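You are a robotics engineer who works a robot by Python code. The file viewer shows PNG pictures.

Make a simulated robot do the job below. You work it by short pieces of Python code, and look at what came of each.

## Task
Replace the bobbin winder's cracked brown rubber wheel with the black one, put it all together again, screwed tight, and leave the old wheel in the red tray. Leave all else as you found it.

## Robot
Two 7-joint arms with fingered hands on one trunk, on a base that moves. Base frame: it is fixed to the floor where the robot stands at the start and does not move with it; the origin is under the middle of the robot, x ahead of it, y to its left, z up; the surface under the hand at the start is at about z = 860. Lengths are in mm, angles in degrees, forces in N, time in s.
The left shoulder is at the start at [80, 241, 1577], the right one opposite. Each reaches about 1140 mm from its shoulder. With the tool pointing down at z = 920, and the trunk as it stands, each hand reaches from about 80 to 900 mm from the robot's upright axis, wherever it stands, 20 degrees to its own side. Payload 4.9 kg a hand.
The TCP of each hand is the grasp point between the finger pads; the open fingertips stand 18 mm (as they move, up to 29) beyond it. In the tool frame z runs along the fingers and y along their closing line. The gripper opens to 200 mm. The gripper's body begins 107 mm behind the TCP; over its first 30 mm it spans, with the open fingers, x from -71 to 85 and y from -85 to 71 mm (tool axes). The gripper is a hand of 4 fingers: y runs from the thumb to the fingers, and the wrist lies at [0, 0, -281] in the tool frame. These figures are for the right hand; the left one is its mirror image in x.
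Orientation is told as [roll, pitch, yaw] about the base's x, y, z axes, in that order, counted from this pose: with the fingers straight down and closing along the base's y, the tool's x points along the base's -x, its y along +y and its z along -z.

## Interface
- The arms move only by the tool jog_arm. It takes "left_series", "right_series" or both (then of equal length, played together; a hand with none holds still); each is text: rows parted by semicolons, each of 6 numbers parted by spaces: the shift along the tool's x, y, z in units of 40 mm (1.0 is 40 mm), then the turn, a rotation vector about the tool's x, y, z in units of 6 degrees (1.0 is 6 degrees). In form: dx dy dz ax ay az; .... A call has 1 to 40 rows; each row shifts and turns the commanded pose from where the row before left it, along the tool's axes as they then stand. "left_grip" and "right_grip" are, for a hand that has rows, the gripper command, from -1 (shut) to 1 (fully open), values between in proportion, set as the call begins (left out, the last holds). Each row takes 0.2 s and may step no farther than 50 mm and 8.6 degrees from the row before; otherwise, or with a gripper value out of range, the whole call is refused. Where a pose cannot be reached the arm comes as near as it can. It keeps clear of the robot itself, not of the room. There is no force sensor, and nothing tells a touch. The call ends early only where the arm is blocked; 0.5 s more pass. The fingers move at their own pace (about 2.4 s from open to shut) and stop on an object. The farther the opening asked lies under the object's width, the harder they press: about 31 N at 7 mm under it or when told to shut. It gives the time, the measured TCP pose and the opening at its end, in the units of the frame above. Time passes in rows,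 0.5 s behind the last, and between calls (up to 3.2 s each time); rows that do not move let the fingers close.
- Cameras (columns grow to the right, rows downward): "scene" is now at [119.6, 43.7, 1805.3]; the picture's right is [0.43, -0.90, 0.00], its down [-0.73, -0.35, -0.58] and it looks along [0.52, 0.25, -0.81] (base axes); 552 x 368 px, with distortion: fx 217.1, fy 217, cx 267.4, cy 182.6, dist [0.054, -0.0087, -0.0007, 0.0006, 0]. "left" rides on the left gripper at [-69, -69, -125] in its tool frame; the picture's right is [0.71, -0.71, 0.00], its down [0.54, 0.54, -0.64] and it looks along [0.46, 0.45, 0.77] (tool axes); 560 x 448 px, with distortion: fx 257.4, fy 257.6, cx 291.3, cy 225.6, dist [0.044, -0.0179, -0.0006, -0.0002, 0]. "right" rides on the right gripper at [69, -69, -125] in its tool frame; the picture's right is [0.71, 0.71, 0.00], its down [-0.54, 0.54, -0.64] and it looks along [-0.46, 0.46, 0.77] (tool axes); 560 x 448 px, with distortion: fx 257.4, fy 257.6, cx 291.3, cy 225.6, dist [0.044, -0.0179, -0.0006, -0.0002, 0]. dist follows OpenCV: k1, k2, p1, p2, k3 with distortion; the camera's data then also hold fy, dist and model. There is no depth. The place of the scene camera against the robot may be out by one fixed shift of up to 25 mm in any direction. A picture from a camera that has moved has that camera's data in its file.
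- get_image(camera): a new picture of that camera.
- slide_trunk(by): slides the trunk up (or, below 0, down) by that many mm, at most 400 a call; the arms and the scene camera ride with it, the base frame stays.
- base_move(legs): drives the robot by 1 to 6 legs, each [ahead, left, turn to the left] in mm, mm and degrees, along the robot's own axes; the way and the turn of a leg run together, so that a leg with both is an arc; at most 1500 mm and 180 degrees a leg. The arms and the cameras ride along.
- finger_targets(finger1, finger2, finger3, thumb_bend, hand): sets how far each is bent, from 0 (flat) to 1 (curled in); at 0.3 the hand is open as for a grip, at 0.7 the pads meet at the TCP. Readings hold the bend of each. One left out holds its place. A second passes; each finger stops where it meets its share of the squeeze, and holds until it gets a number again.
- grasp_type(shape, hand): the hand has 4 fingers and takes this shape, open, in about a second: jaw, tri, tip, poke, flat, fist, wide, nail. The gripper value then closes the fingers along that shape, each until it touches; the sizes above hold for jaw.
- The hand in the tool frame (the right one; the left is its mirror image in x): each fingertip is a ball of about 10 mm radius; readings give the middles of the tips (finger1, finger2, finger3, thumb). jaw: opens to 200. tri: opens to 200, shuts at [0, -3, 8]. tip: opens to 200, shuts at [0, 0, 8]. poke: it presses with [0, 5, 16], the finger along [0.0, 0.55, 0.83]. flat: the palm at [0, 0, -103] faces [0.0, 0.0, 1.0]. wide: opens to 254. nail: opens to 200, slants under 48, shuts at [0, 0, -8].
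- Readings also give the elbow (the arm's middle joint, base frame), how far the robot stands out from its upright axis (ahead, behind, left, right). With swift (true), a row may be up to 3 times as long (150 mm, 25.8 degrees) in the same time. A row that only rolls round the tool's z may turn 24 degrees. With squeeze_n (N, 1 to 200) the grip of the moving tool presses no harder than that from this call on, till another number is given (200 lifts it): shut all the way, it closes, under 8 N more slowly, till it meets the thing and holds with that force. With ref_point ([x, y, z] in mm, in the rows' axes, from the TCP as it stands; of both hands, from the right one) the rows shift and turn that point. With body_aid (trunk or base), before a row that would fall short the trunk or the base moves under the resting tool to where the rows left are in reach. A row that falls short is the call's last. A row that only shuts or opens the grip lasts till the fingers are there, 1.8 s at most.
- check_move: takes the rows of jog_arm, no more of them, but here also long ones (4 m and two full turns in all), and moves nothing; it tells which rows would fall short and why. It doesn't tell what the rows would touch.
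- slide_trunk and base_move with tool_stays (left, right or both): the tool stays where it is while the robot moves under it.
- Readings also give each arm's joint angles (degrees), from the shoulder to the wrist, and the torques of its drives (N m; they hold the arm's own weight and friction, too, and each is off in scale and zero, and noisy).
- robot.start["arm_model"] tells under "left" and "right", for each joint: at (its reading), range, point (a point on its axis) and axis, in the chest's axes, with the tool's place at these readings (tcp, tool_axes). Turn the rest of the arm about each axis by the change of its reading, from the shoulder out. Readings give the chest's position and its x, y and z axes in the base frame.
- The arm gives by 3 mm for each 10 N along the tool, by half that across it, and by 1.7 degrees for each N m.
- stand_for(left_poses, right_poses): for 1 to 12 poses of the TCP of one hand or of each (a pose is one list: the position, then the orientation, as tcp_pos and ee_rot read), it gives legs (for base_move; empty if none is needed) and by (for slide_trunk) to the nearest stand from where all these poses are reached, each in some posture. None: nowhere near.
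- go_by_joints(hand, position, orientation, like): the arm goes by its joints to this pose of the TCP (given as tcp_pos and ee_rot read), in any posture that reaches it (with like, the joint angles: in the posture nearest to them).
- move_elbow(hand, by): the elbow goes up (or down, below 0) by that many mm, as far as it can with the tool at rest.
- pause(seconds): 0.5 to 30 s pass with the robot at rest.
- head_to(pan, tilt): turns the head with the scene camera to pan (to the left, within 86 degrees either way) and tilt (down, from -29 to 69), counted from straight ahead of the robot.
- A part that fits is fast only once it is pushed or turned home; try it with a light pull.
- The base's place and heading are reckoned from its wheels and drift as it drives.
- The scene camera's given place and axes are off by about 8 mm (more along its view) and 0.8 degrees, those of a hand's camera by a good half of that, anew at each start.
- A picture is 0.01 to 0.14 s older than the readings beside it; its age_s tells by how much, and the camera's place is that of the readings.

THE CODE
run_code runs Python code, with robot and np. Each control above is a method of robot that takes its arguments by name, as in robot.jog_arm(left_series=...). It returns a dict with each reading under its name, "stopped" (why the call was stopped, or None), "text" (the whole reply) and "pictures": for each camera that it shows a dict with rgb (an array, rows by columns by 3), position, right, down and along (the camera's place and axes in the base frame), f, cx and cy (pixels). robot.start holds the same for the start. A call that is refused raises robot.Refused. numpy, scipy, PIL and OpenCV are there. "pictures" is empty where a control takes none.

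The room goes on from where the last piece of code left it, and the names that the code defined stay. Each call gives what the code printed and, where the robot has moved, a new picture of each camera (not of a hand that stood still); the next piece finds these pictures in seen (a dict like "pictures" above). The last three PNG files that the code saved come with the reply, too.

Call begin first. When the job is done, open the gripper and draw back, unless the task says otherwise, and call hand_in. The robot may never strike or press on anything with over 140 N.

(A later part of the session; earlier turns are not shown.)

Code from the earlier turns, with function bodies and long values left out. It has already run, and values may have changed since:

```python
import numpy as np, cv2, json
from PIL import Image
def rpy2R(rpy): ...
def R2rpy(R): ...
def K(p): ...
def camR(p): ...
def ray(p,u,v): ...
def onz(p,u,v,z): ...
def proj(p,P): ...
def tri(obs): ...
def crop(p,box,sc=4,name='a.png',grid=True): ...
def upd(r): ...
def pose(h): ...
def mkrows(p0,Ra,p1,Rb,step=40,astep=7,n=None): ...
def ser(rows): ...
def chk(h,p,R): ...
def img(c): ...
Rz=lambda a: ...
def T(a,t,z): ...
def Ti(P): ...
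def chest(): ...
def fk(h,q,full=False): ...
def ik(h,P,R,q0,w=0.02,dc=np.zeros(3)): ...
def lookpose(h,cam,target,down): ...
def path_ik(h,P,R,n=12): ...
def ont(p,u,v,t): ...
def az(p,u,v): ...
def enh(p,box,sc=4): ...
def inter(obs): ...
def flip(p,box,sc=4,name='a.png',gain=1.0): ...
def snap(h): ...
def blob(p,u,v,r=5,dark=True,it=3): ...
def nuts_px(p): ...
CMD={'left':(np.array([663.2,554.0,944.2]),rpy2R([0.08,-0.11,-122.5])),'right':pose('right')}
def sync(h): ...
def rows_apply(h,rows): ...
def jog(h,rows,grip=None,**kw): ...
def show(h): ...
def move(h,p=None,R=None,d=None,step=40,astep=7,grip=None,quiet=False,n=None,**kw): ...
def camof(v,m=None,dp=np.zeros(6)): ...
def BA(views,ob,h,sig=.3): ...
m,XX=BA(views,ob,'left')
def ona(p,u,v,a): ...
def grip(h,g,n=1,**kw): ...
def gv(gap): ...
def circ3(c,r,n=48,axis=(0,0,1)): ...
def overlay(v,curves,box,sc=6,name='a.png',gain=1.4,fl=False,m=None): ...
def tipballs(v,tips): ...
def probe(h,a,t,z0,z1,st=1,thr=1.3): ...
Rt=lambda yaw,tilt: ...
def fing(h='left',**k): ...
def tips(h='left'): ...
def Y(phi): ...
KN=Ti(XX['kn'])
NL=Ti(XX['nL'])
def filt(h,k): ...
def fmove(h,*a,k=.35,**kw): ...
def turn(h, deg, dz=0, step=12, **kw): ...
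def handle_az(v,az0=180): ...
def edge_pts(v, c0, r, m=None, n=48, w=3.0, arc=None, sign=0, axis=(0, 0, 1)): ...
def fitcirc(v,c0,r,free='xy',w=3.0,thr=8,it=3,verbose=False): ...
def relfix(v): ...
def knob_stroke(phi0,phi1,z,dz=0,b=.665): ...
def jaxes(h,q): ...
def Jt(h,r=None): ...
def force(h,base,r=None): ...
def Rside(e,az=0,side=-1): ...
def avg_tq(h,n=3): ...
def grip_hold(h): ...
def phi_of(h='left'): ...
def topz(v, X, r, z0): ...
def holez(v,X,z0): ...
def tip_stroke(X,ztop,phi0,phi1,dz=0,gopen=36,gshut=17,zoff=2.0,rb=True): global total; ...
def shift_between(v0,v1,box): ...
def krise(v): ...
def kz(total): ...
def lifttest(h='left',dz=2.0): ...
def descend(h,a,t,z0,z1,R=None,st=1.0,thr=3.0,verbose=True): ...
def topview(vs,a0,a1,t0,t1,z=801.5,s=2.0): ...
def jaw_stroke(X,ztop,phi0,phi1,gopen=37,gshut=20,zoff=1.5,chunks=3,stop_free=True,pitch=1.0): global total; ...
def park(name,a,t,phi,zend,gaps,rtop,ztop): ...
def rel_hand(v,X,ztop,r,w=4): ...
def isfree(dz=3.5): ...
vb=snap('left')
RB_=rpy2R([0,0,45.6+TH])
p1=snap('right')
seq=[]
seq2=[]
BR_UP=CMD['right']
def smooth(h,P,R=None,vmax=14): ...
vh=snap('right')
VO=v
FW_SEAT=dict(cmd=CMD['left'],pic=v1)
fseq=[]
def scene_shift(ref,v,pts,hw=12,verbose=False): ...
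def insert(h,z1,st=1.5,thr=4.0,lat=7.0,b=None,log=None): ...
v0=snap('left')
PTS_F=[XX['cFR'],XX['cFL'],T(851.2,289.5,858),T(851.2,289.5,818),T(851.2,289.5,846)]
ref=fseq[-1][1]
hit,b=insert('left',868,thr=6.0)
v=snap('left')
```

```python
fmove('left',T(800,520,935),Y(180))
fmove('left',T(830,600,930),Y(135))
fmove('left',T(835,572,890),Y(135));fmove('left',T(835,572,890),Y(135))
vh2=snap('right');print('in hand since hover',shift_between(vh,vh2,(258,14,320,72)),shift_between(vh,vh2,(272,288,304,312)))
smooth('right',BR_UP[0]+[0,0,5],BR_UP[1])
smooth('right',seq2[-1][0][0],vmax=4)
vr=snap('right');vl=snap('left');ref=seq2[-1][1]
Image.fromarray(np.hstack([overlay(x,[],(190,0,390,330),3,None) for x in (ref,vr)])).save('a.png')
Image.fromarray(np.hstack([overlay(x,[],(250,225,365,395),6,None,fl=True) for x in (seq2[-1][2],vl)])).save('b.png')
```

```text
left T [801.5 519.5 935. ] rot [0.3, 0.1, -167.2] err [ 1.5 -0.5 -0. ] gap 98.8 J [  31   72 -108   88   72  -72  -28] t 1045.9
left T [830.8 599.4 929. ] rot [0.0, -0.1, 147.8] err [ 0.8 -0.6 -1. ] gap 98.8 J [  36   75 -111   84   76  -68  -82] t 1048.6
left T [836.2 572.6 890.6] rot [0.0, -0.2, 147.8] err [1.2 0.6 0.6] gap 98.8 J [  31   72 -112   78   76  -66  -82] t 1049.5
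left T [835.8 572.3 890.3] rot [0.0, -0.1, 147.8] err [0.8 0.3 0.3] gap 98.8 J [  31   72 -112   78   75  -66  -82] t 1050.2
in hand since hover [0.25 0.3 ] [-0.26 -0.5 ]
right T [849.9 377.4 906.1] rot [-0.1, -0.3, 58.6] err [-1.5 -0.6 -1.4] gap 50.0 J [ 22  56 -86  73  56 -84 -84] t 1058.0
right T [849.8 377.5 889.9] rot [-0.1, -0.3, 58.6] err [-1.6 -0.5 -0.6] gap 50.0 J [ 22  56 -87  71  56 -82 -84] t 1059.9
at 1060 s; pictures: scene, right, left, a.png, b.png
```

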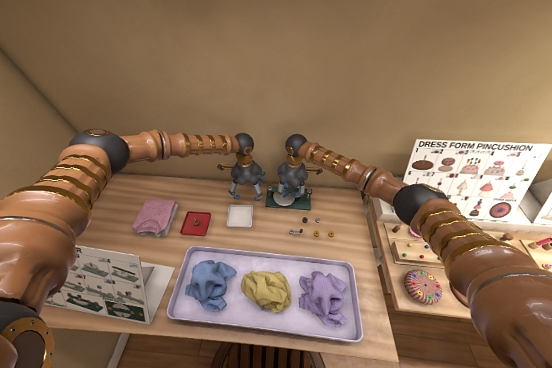

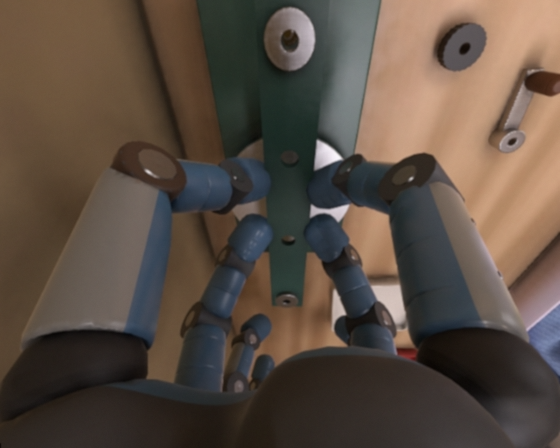

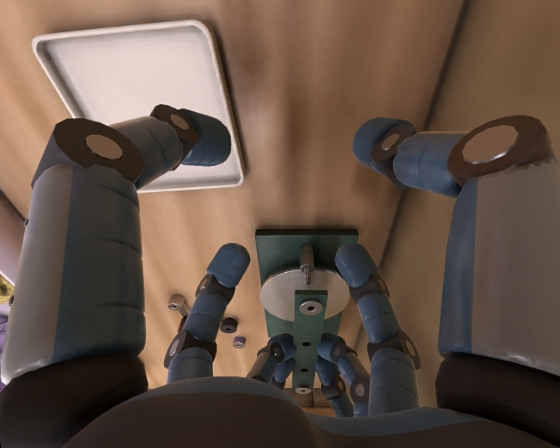

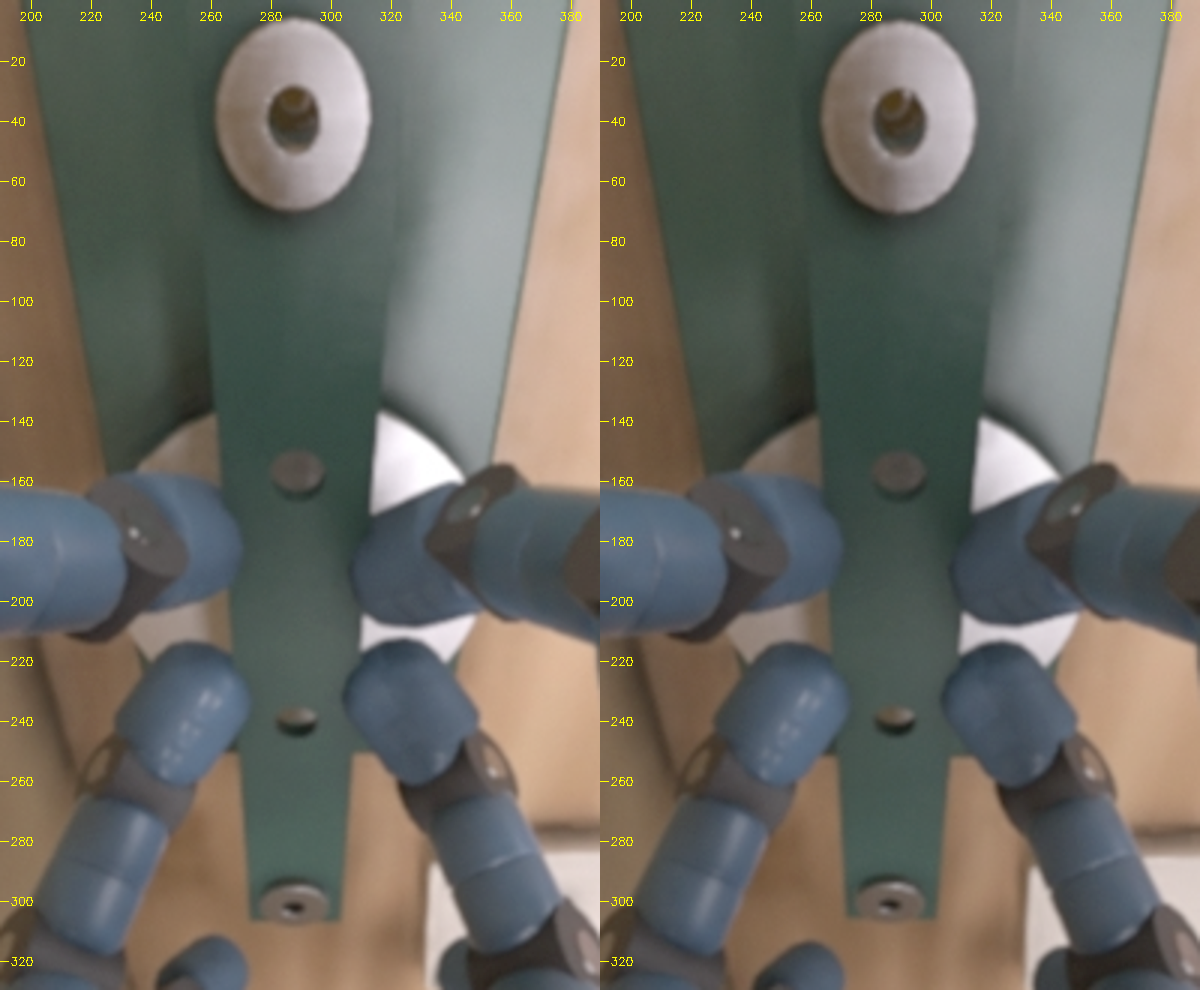

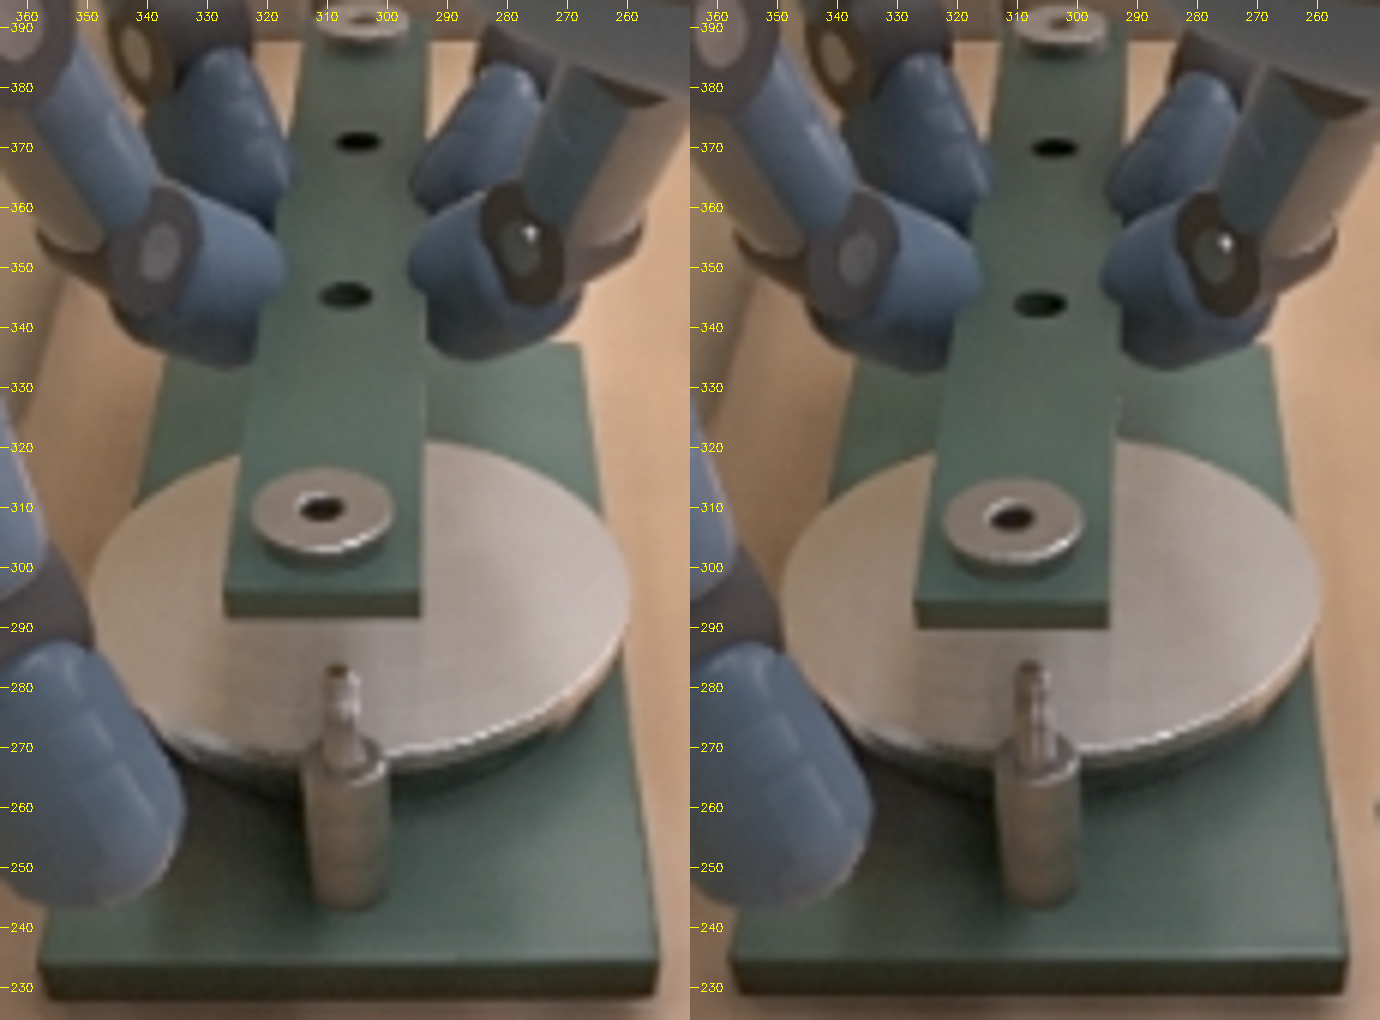

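```python
move('right',R=Rz(.35)@CMD['right'][1],d=[-.5,0,0],quiet=True)
hit,bR=insert('right',871.5,st=2,thr=3,lat=4)
vr=snap('right');vl=snap('left')
k=int(np.argmin([abs(s[0][0][2]-CMD['right'][0][2]) for s in seq2]));print(Ti(seq2[k][0][0]))
Image.fromarray(np.hstack([overlay(x,[],(250,0,330,330),4,None) for x in (seq2[k][1],vr)]+[overlay(x,[],(280,230,335,395),8,None,fl=True) for x in (seq2[k][2],vl)])).save('a.png')
```

```text
cmd z 888.5 [849.5 377.5 888.6] F [-0.4  0.   0.4]
  cmd z 886.5 [849.8 377.  885.1] F [-0.1 -0.   0. ]
  cmd z 884.5 [849.1 377.4 883.6] F [ 0.  -0.2 -0.4]
  cmd z 882.5 [849.5 377.8 882.3] F [-0.1  0.   0.1]
  cmd z 880.5 [848.8 378.2 879.5] F [-0.3 -0.3 -0.7]
  cmd z 878.5 [849.6 379.7 878.5] F [ 0.1  0.4 -0.4]
  cmd z 876.5 [850.2 377.1 876. ] F [ 0.2 -0.  -0.2]
  cmd z 874.5 [850.  377.7 872.7] F [-0.1  0.3  0.1]
  cmd z 872.5 [850.  377.2 871.5] F [-0.1  0.1  0.5]
  cmd z 871.5 [849.  378.7 871.4] F [ 0.  -0.1  0.1]
[851.36 378.03 870.5 ]
at 1069 s; pictures: scene, right, a.png
```

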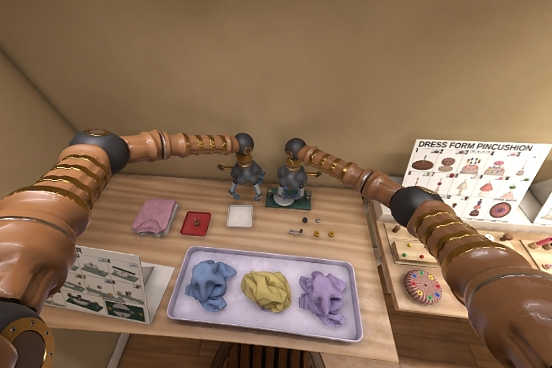

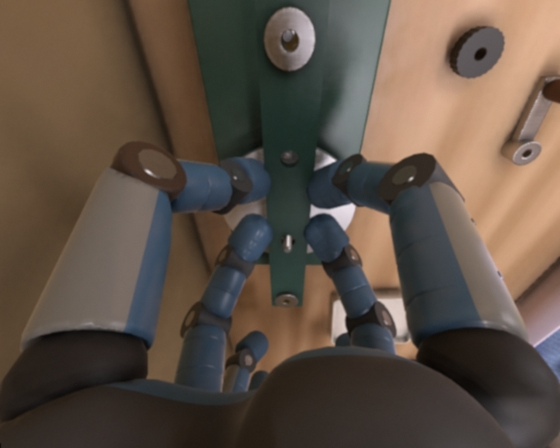

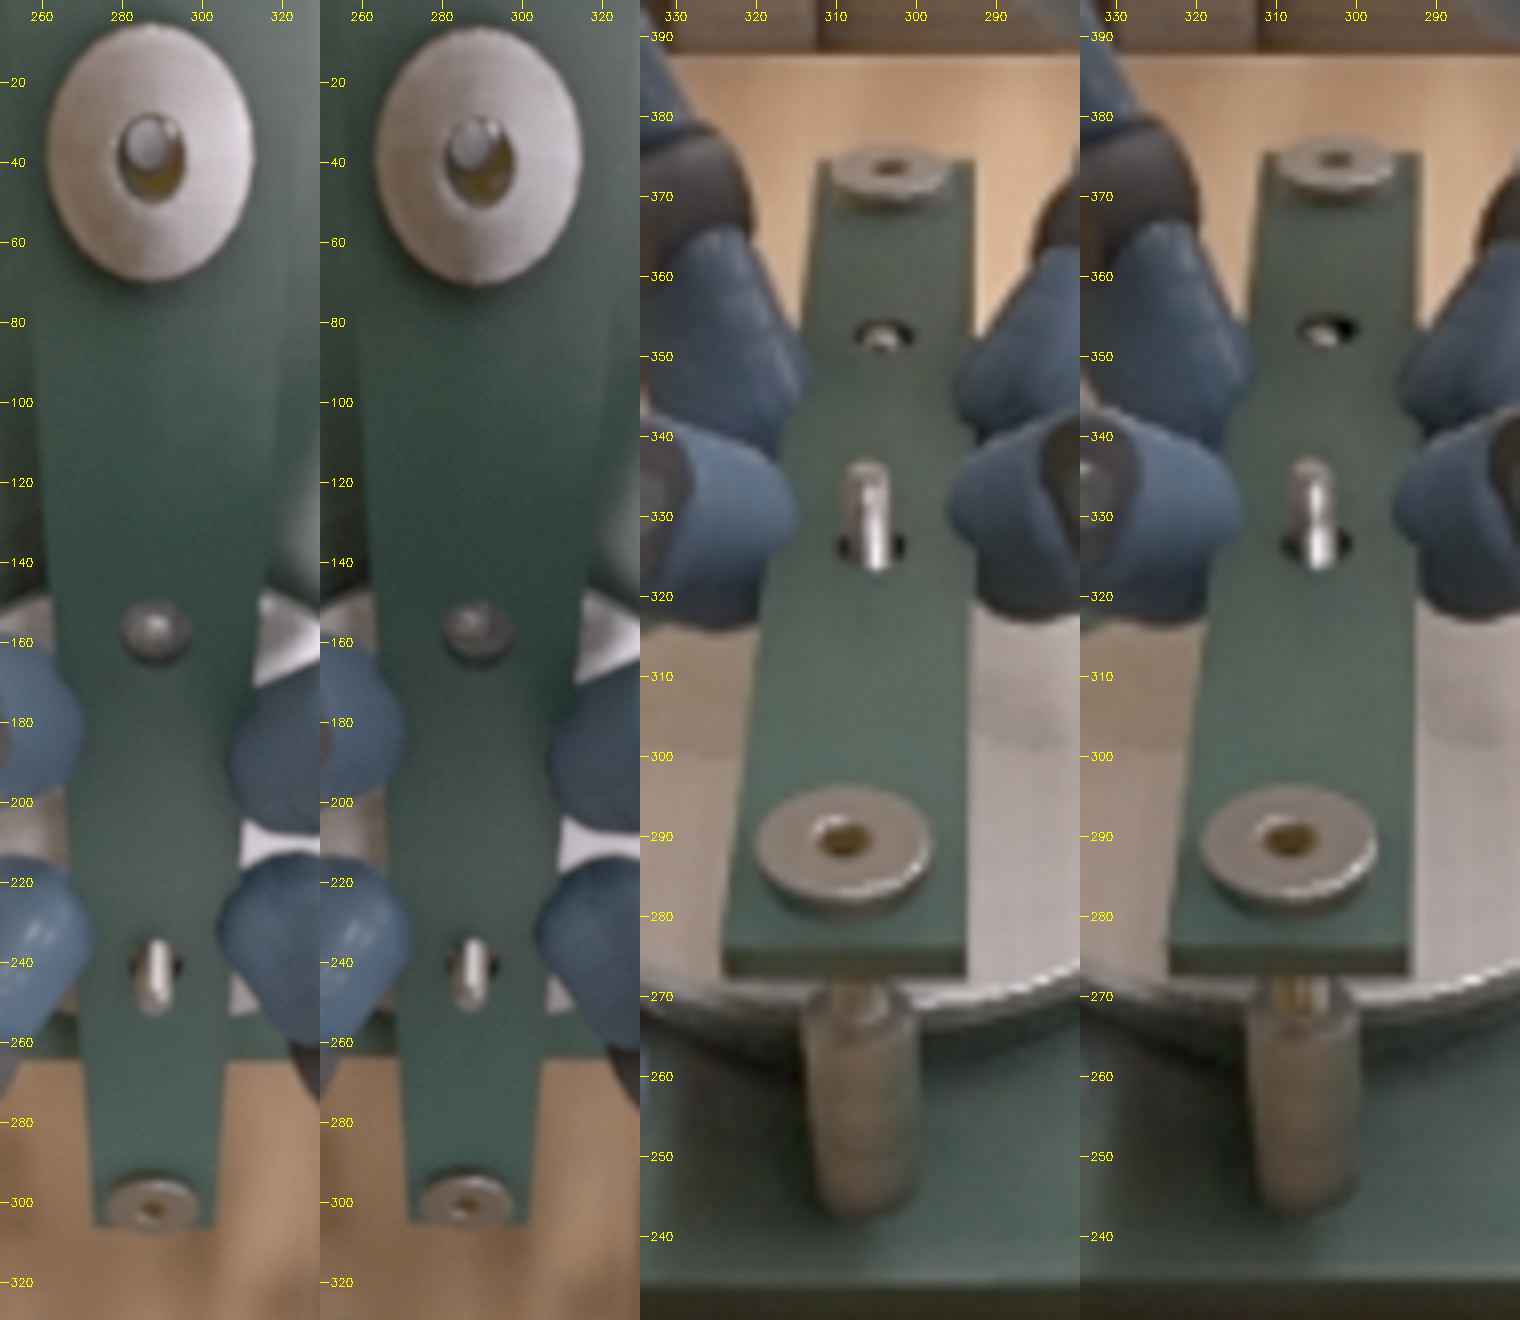

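```python
move('right',R=Rz(.25)@CMD['right'][1],d=[.45,-.4,0],quiet=True)
log=[snap('right')]
hit,bR=insert('right',862,st=1,thr=3,lat=4,b=bR,log=log)
vr=snap('right');vl=snap('left')
Image.fromarray(np.hstack([overlay(x,[],(250,0,330,330),4,None) for x in (log[0],log[len(log)//2],vr)]+[overlay(x,[],(280,230,335,395),8,None,fl=True) for x in (vl,)])).save('a.png')
```

```text
cmd z 870.5 [849.2 377.3 870. ] F [-0.  -0.1  1. ]
  cmd z 869.5 [849.5 377.7 868.8] F [ 0.2 -0.2  0.3]
  cmd z 868.5 [850.  376.5 867.7] F [ 0.3 -0.1  0.2]
  cmd z 867.5 [851.  376.9 867.8] F [-0.1 -0.3  0.4]
  cmd z 866.5 [850.9 377.6 866. ] F [-0.2 -0.   1.1]
  cmd z 865.5 [849.9 376.6 865.2] F [-0.4  0.2  1.7]
  cmd z 864.5 [850.7 377.1 863.5] F [ 0.3 -0.2  0.8]
  cmd z 863.5 [850.4 376.5 862.8] F [-0.5  0.   0.6]
  cmd z 862.5 [849.4 377.7 861.5] F [ 0.  -0.1  0.2]
  cmd z 862.0 [849.5 377.8 861.6] F [ 0.4 -0.   0.5]
at 1077 s; pictures: scene, right, a.png
```

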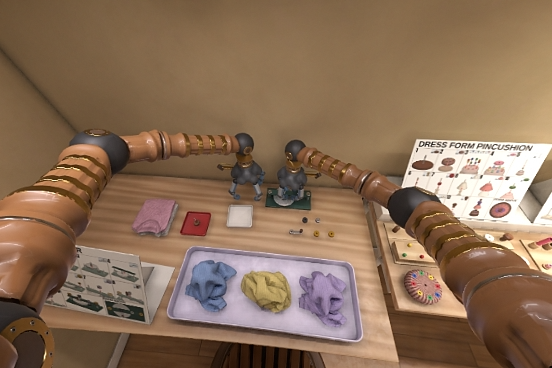

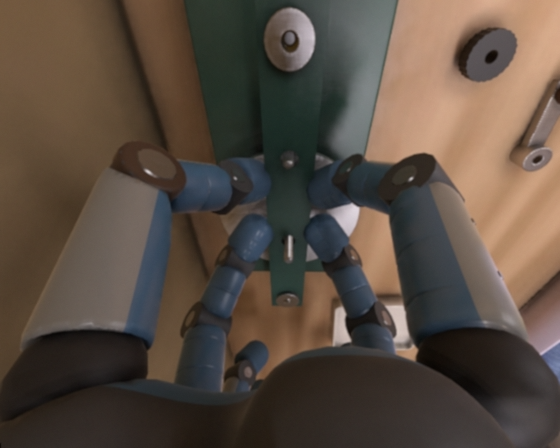

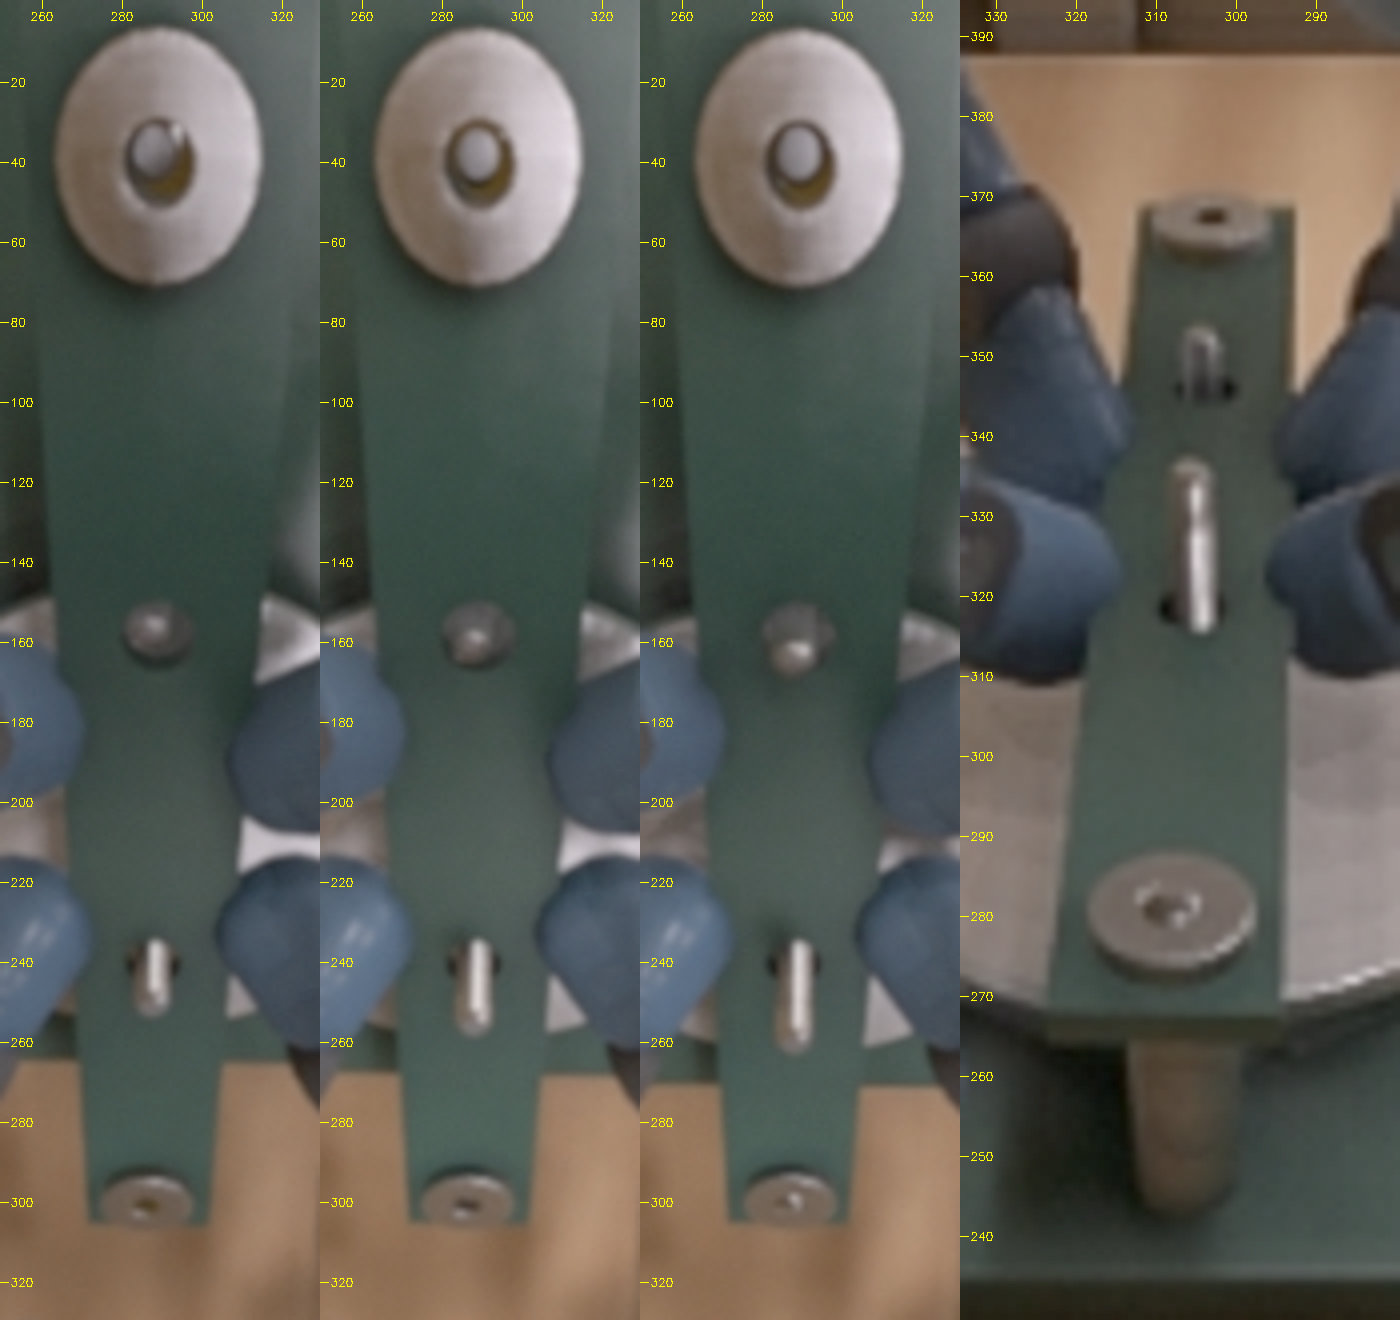

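```python
log=[]
hit,bR=insert('right',848,st=1.2,thr=7,lat=6,b=bR,log=log)
vr=snap('right');vl=snap('left')
Image.fromarray(np.hstack([overlay(x,[],(250,0,330,330),4,None) for x in (p1,vr)]+[overlay(x,[],(280,230,335,395),8,None,fl=True) for x in (seq[0][2],vl)])).save('a.png')
```

```text
cmd z 860.8 [850.  378.1 859.7] F [ 0.3 -0.   1.2]
  cmd z 859.6 [850.3 377.  859. ] F [-0.9 -0.3  1.6]
  cmd z 858.4 [850.3 378.1 857.2] F [ 0.6 -0.1  0.8]
  cmd z 857.2 [850.4 376.2 856.8] F [-0.2  0.   0.5]
  cmd z 856.0 [850.1 378.1 854.7] F [0.6 0.3 0.2]
  cmd z 854.8 [850.7 378.  854.5] F [ 0.5 -0.4  1.3]
  cmd z 853.6 [851.5 378.3 854. ] F [-0.7 -0.5  1.6]
  cmd z 852.4 [850.3 377.5 852. ] F [0.3 0.4 1.7]
  cmd z 851.2 [849.4 377.5 851.8] F [1.6 1.1 3.9]
  cmd z 850.0 [849.5 377.5 851.6] F [0.3 1.4 7. ]
  cmd z 848.8 [849.5 377.5 851.6] F [-0.3  1.3  7.9]
at 1085 s; pictures: scene, right, a.png
```

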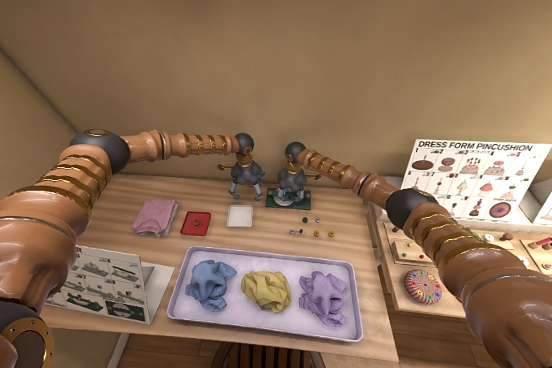

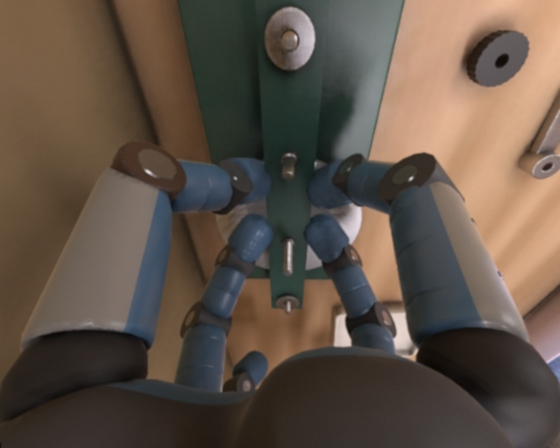

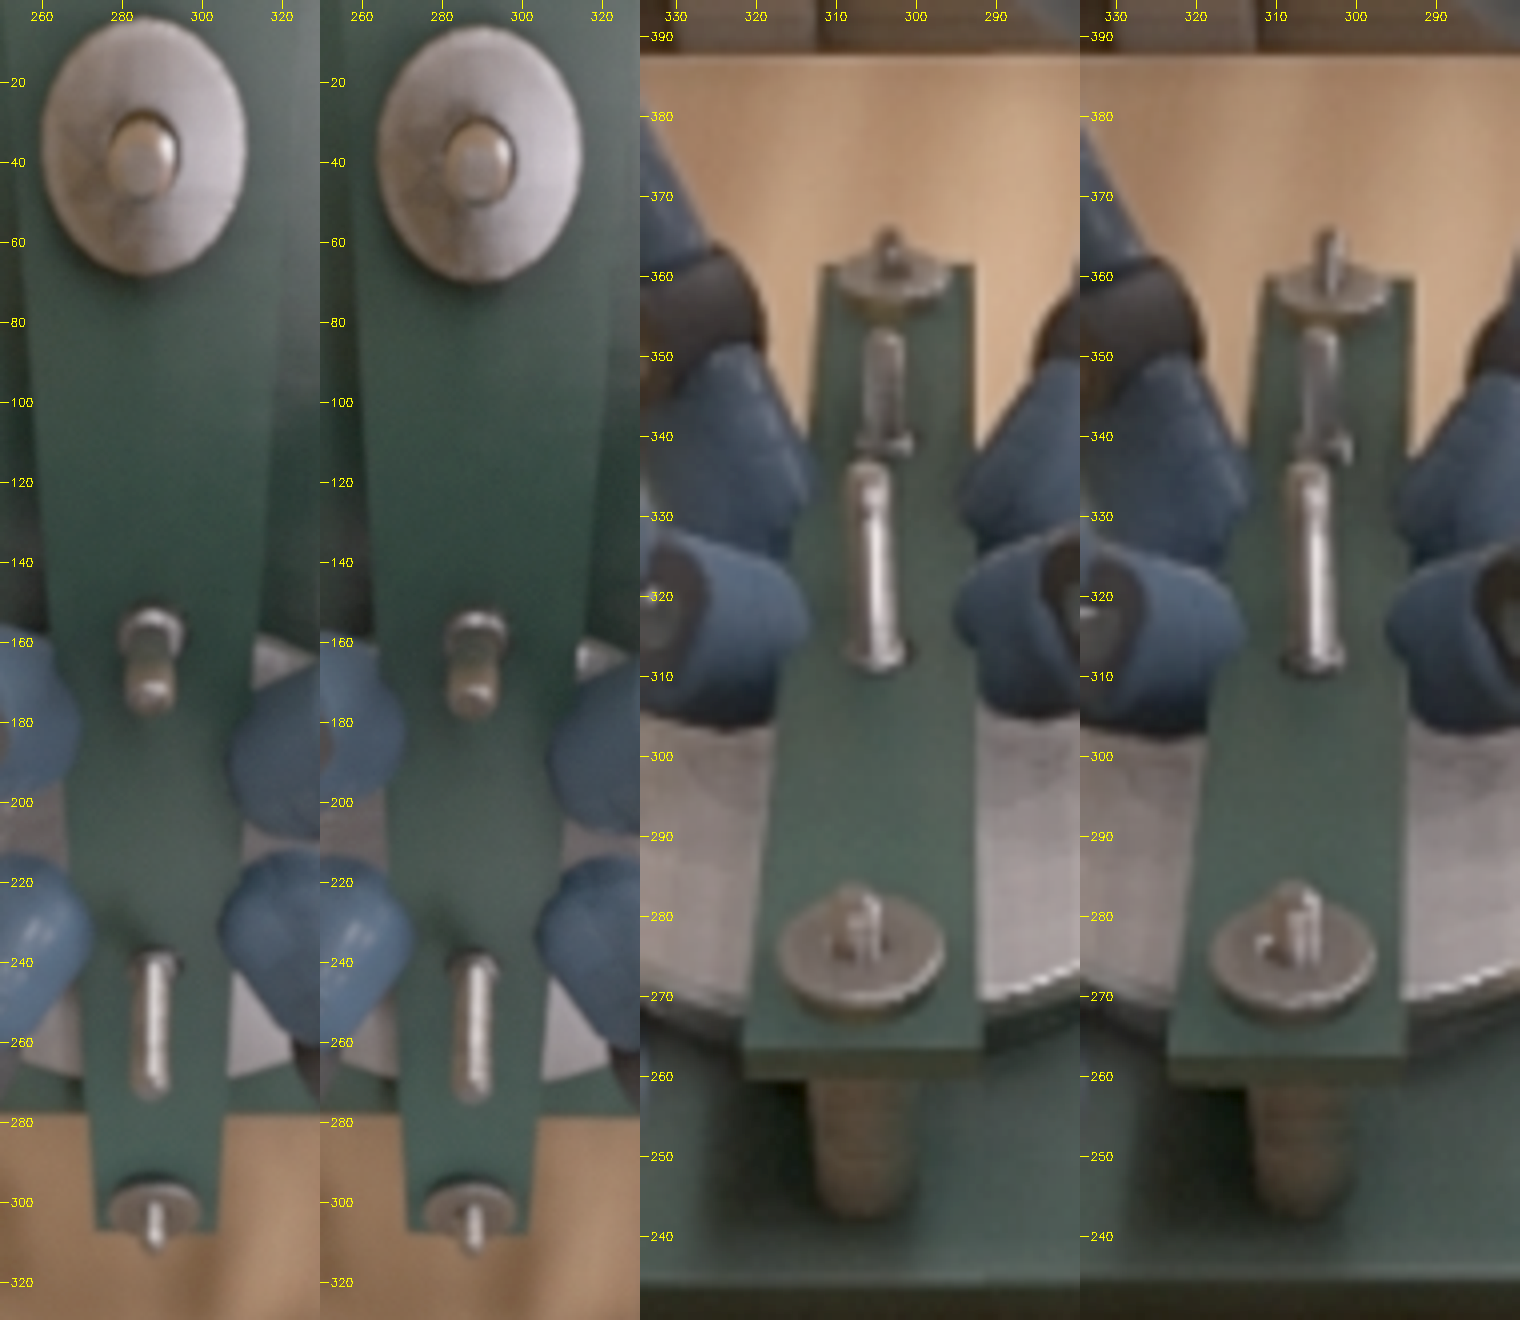

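```python
move('right',d=[0,0,2.8])
grip('right',gv(54));grip('right',gv(68));vr=snap('right')
move('right',T(850,378,905),step=10)
fmove('right',T(730,125,915),RB_,grip=gv(20))
fmove('right',T(640,90,980),Rt(-16,25))
fmove('left',T(820,520,930),Y(170))
fmove('left',T(760,380,925),Y(225),grip=gv(150));grip('left',gv(150))
fmove('left',T(800,380,905),Y(225));fmove('left',T(800,380,905),Y(225));v=snap('left')
Image.fromarray(np.vstack([overlay(x,[],(165,180,425,260),6,None,fl=True) for x in (vb,v)])).save('a.png')
```

```text
right T [849.6 377.6 851.8] rot [-0.1, -0.2, 59.1] err [-1.7 -0.1  0.2] gap 50.4 J [ 20  54 -87  66  55 -78 -87] t 1085.2
right T [847.1 376.  904.3] rot [-0.1, -0.3, 59.1] err [-2.9 -2.  -0.7] gap 70.3 J [ 22  56 -87  73  56 -83 -84] t 1088.6
right T [728.5 124.3 914.4] rot [0.1, -0.2, 58.6] err [-1.5 -0.7 -0.6] gap 20.5 J [  64   55 -102  102   54  -87  -93] t 1091.2
right T [641.1  88.8 977.9] rot [12.9, -21.9, -18.5] err [ 1.1 -1.2 -2.1] gap 20.5 J [ 102   48 -119  132   26  -80  -23] t 1094.6
left T [820.  519.1 930.6] rot [-0.1, 0.2, -176.8] err [-0.  -0.9  0.6] gap 98.8 J [  29   72 -108   84   73  -71  -40] t 1096.2
left T [760.  379.7 924.7] rot [0.0, -0.1, -122.2] err [-0.  -0.3 -0.3] gap 148.3 J [  18   65 -101   85   66  -78   26] t 1098.3
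left T [799.9 380.  906.5] rot [-0.3, -0.2, -121.8] err [-0.1  0.   1.5] gap 148.3 J [ 15  65 -99  76  67 -76  20] t 1099.4
left T [798.8 380.3 904.1] rot [-0.1, -0.1, -121.8] err [-1.2  0.3 -0.9] gap 148.3 J [  15   65 -100   76   67  -75   20] t 1099.8
at 1100 s; pictures: scene, right, left, a.png
```

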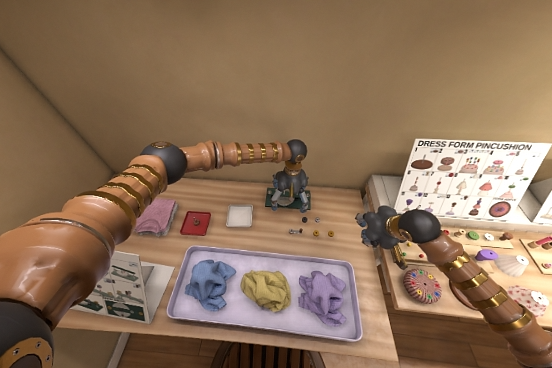

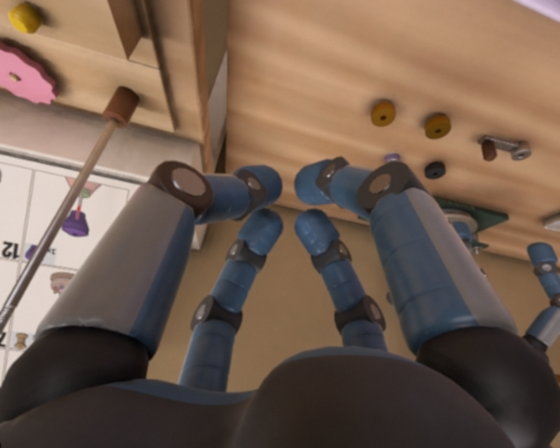

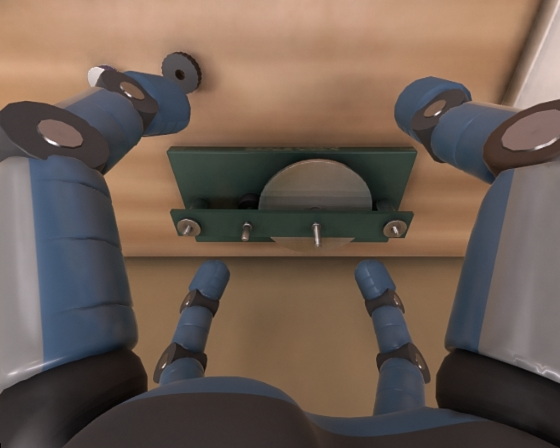

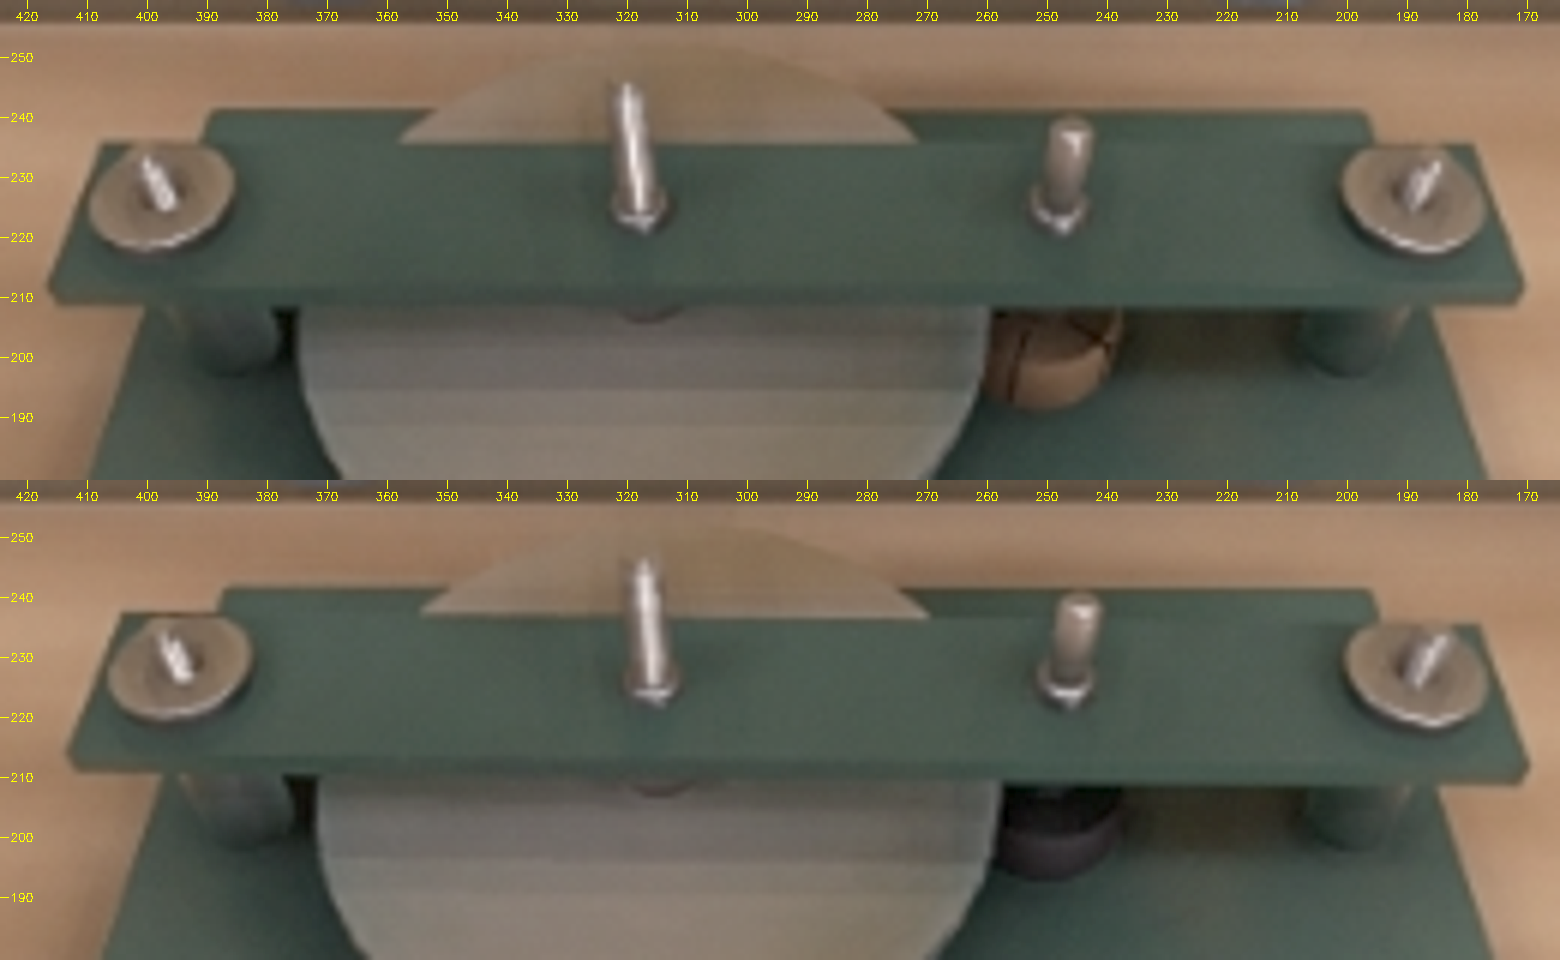

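```python
def pick_round(a,t,phi,ztop,r,zgrip,gopen,gshut):
    fmove('left',T(a,t,900),Y(phi),grip=gv(gopen),quiet=True);grip('left',gv(gopen))
    fmove('left',T(a,t,zgrip+22),Y(phi),step=20,quiet=True)
    d,n,c=rel_hand(snap('left'),(a,t),ztop,r,w=6);print('offset',d,n)
    if n>=14: a,t=Ti(CMD['left'][0])[:2]+d
    move('left',T(a,t,zgrip),Y(phi),step=8,quiet=True)
    v0=snap('left');d,n,c=rel_hand(v0,(a,t),ztop,r);print('offset',d,n)
    if n>=14 and np.linalg.norm(d)>.9: move('left',d=[d[0],d[1],0],quiet=True)
    show('left')
    grip('left',gv(2*r+2));grip('left',gv(gshut));grip('left',gv(gshut));tips()
    move('left',d=[0,0,10],step=4,quiet=True);move('left',d=[0,0,75],step=20,quiet=True)
    return v0,snap('left')
v0,v1=pick_round(675,251,225,818,12.7,820,38,20)
fmove('left',T(780,440,915),Y(290))
fmove('left',T(NL[0],NL[1],912),Y(330))
fmove('left',T(NL[0],NL[1],906),Y(330));v2=snap('left')
print(rel_hand(v2,NL,855.3,10),blob(v2,291,216,r=7))
Image.fromarray(np.hstack([overlay(x,[],(255,150,330,245),7,None) for x in (v0,v1)]+[overlay(v2,[circ3(T(NL[0],NL[1],855.3),10),np.array([v2['P']+v2['R'][:,2]*s for s in range(0,56,2)])],(255,150,330,245),7,None)])).save('a.png')
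```

```text
offset [ 1.45 -1.45] 28
offset [-1.34  0.03] 27
left T [674.1 249.8 820.1] rot [0.0, 0.1, -122.3] err [-0.4 -0.1  0.1] gap 36.1 J [   0   57 -102   73   60  -71   35] t 1104.6
tips [[-18.1, -0.1, 3.9], [1.5, 17.1, 4.0], [18.9, -1.0, 4.8], [0.5, -18.7, 4.7]] tq [-0.4, 29.82, 10.19, 5.58, 0.02, 0.03, 0.39]
left T [780.  439.5 913.9] rot [0.2, -0.2, -57.2] err [-0.  -0.5 -1.1] gap 31.6 J [ 26  58 -94  85  58 -84  82] t 1111.5
left T [850.3 471.6 911.4] rot [0.0, 0.3, -16.9] err [ 0.9  0.  -0.6] gap 31.6 J [ 22  56 -85  73  56 -85 110] t 1113.2
left T [849.5 470.9 906.1] rot [0.2, 0.1, -17.2] err [ 0.1 -0.7  0.1] gap 31.6 J [ 22  56 -85  72  56 -84 110] t 1113.9
(array([2.35, 1.9 ]), 22, array([851.86, 472.97, 855.3 ])) (np.float64(291.63405081909366), np.float64(215.25377055594956))
at 1114 s; pictures: scene, left, a.png
```

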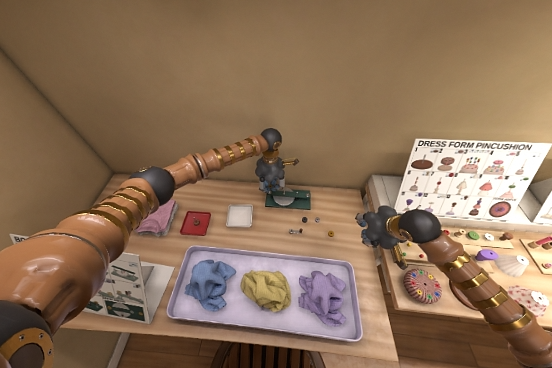

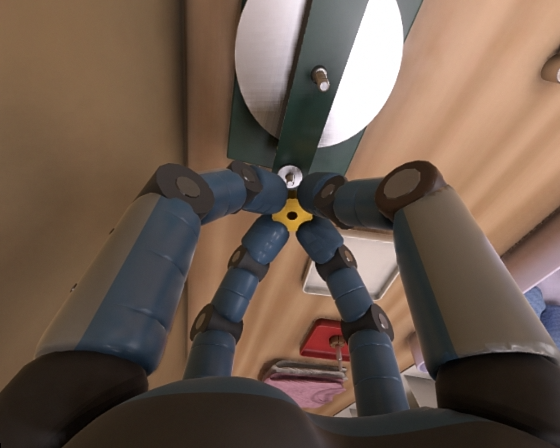

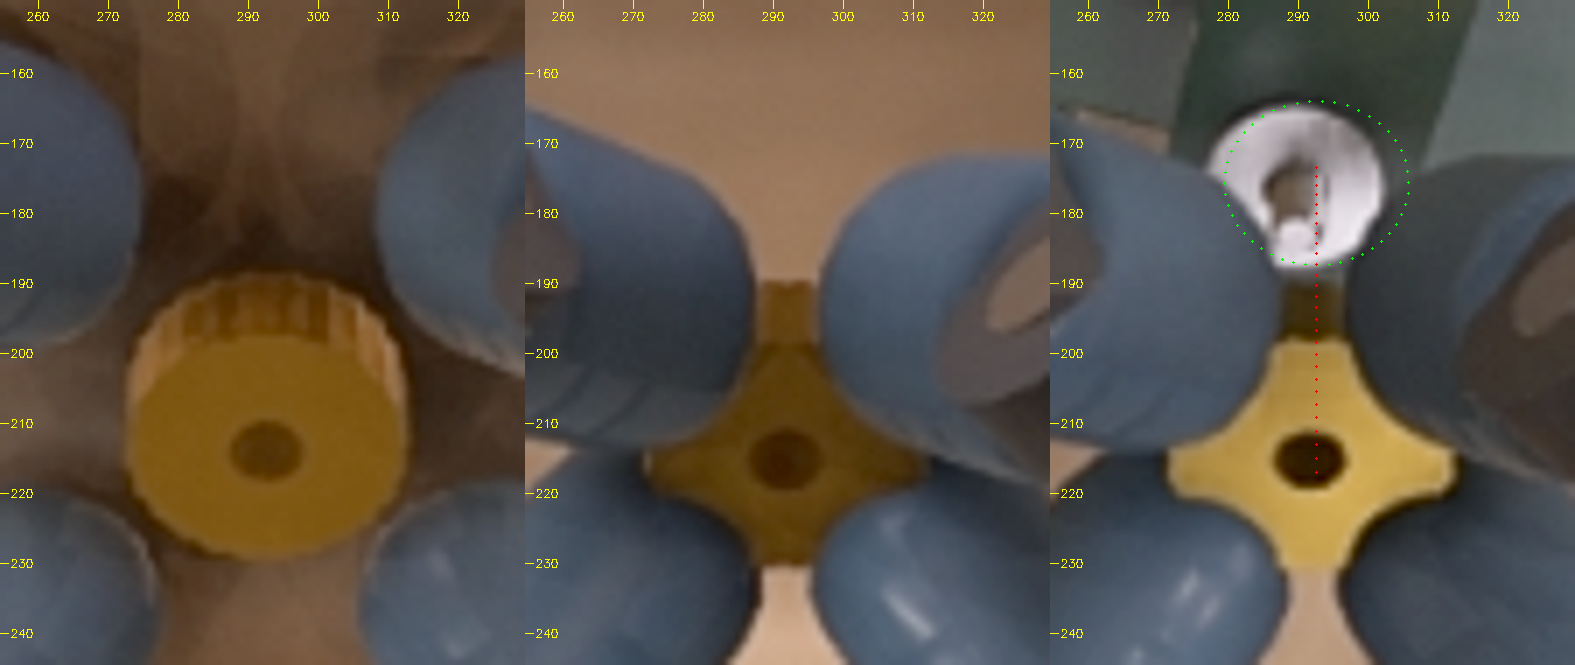

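```python
def tip_off(v,uv,z):
    X=onz(camof(v),*uv,z);d=Ti(X-v['P']);zax=Ti(v['R'][:,2]);return (d-zax*(d[2]/zax[2]))[:2]
print(tip_off(v2,(289.7,183.5),863.5),'nut',tip_off(v2,(291.6,215.2),v2['P'][2]-2.0))
move('left',d=[1.4,1.0,0]);v2=snap('left')
overlay(v2,[np.array([v2['P']+v2['R'][:,2]*s for s in range(0,56,2)])],(265,155,320,230),12);
print(v2['P'][2],proj(camof(v2),v2['P']+v2['R'][:,2]*(v2['P'][2]-863.5)))
```

```text
[1.44 2.63] nut [0.45 0.34]
left T [851.  472.1 905.9] rot [0.2, 0.1, -17.2] err [ 0.2 -0.3 -0.1] gap 31.6 J [ 22  56 -85  72  56 -84 110] t 1114.5
905.9 [[292.51 181.09]]
at 1114 s; pictures: scene, a.png
```

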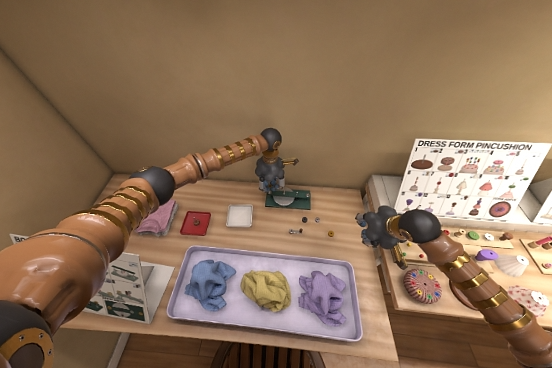

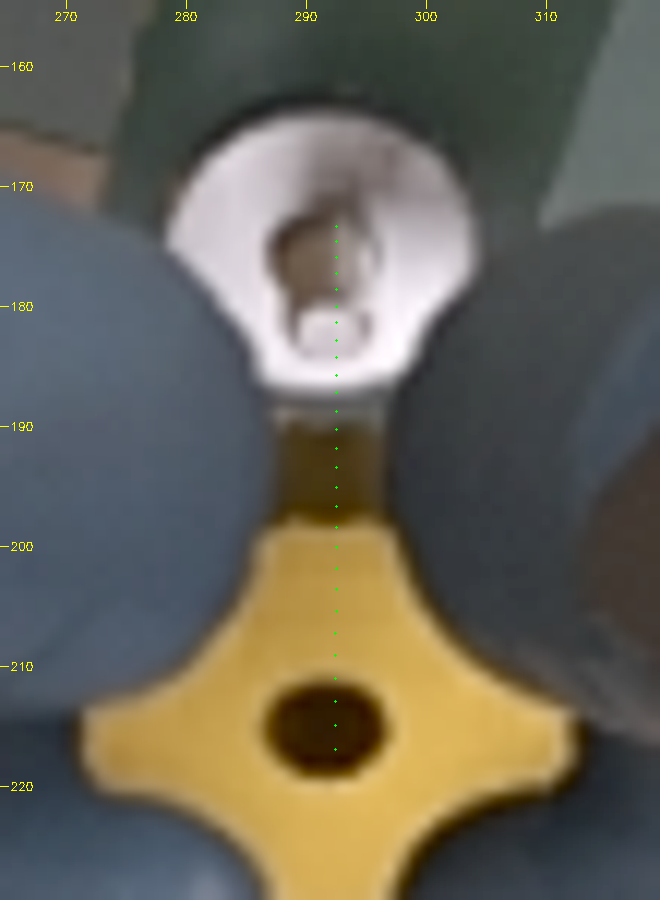

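```python
move('left',d=[0,.3,-21],step=7)
hit,b=insert('left',872,st=1.0,thr=3.0,lat=5)
v=snap('left');tips();print(blob(v,291,216,r=7),holez(v,Ti(v['P']),874))
overlay(v,[],(255,150,330,245),7);
```

```text
left T [849.9 472.7 886.4] rot [0.2, 0.1, -17.2] err [-0.9  0.1  1.4] gap 31.6 J [ 21  55 -86  70  56 -82 109] t 1115.7
  cmd z 884.0 [849.9 472.7 885.4] F [-0.4  0.1  1.6]
  cmd z 883.0 [850.3 472.  883.2] F [-0.2  0.4  0.9]
  cmd z 882.0 [850.5 472.8 881.7] F [-0.4  0.4  0.9]
  cmd z 881.0 [849.9 473.2 880. ] F [-0.1  0.1 -0.3]
  cmd z 880.0 [850.7 472.1 880.5] F [-0.5  0.1  0.9]
  cmd z 879.0 [850.8 472.  880.5] F [-0.3  0.1 -0.1]
  cmd z 878.0 [850.5 472.9 879.1] F [-0.5  0.3  1.1]
  cmd z 877.0 [850.2 472.6 878.1] F [-0.6 -0.1  1.5]
  cmd z 876.0 [851.  472.2 877. ] F [-0.2  0.2  0.6]
  cmd z 875.0 [849.3 472.3 875.5] F [-0.7  0.7  1.5]
  cmd z 874.0 [849.1 473.2 874.1] F [-1.1  2.2  1.1]
  cmd z 873.0 [849.1 473.1 873.9] F [-1.6  2.9  3.5]
tips [[-17.8, -1.2, 4.3], [0.0, 16.7, 4.1], [18.4, 0.1, 4.5], [0.2, -17.4, 4.6]] tq [-2.08, 29.76, 10.57, 8.13, 0.18, 0.94, 0.38]
(np.float64(291.7425990422291), np.float64(215.4245211144972)) 872.4000000000015
at 1122 s; pictures: scene, left, a.png
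```

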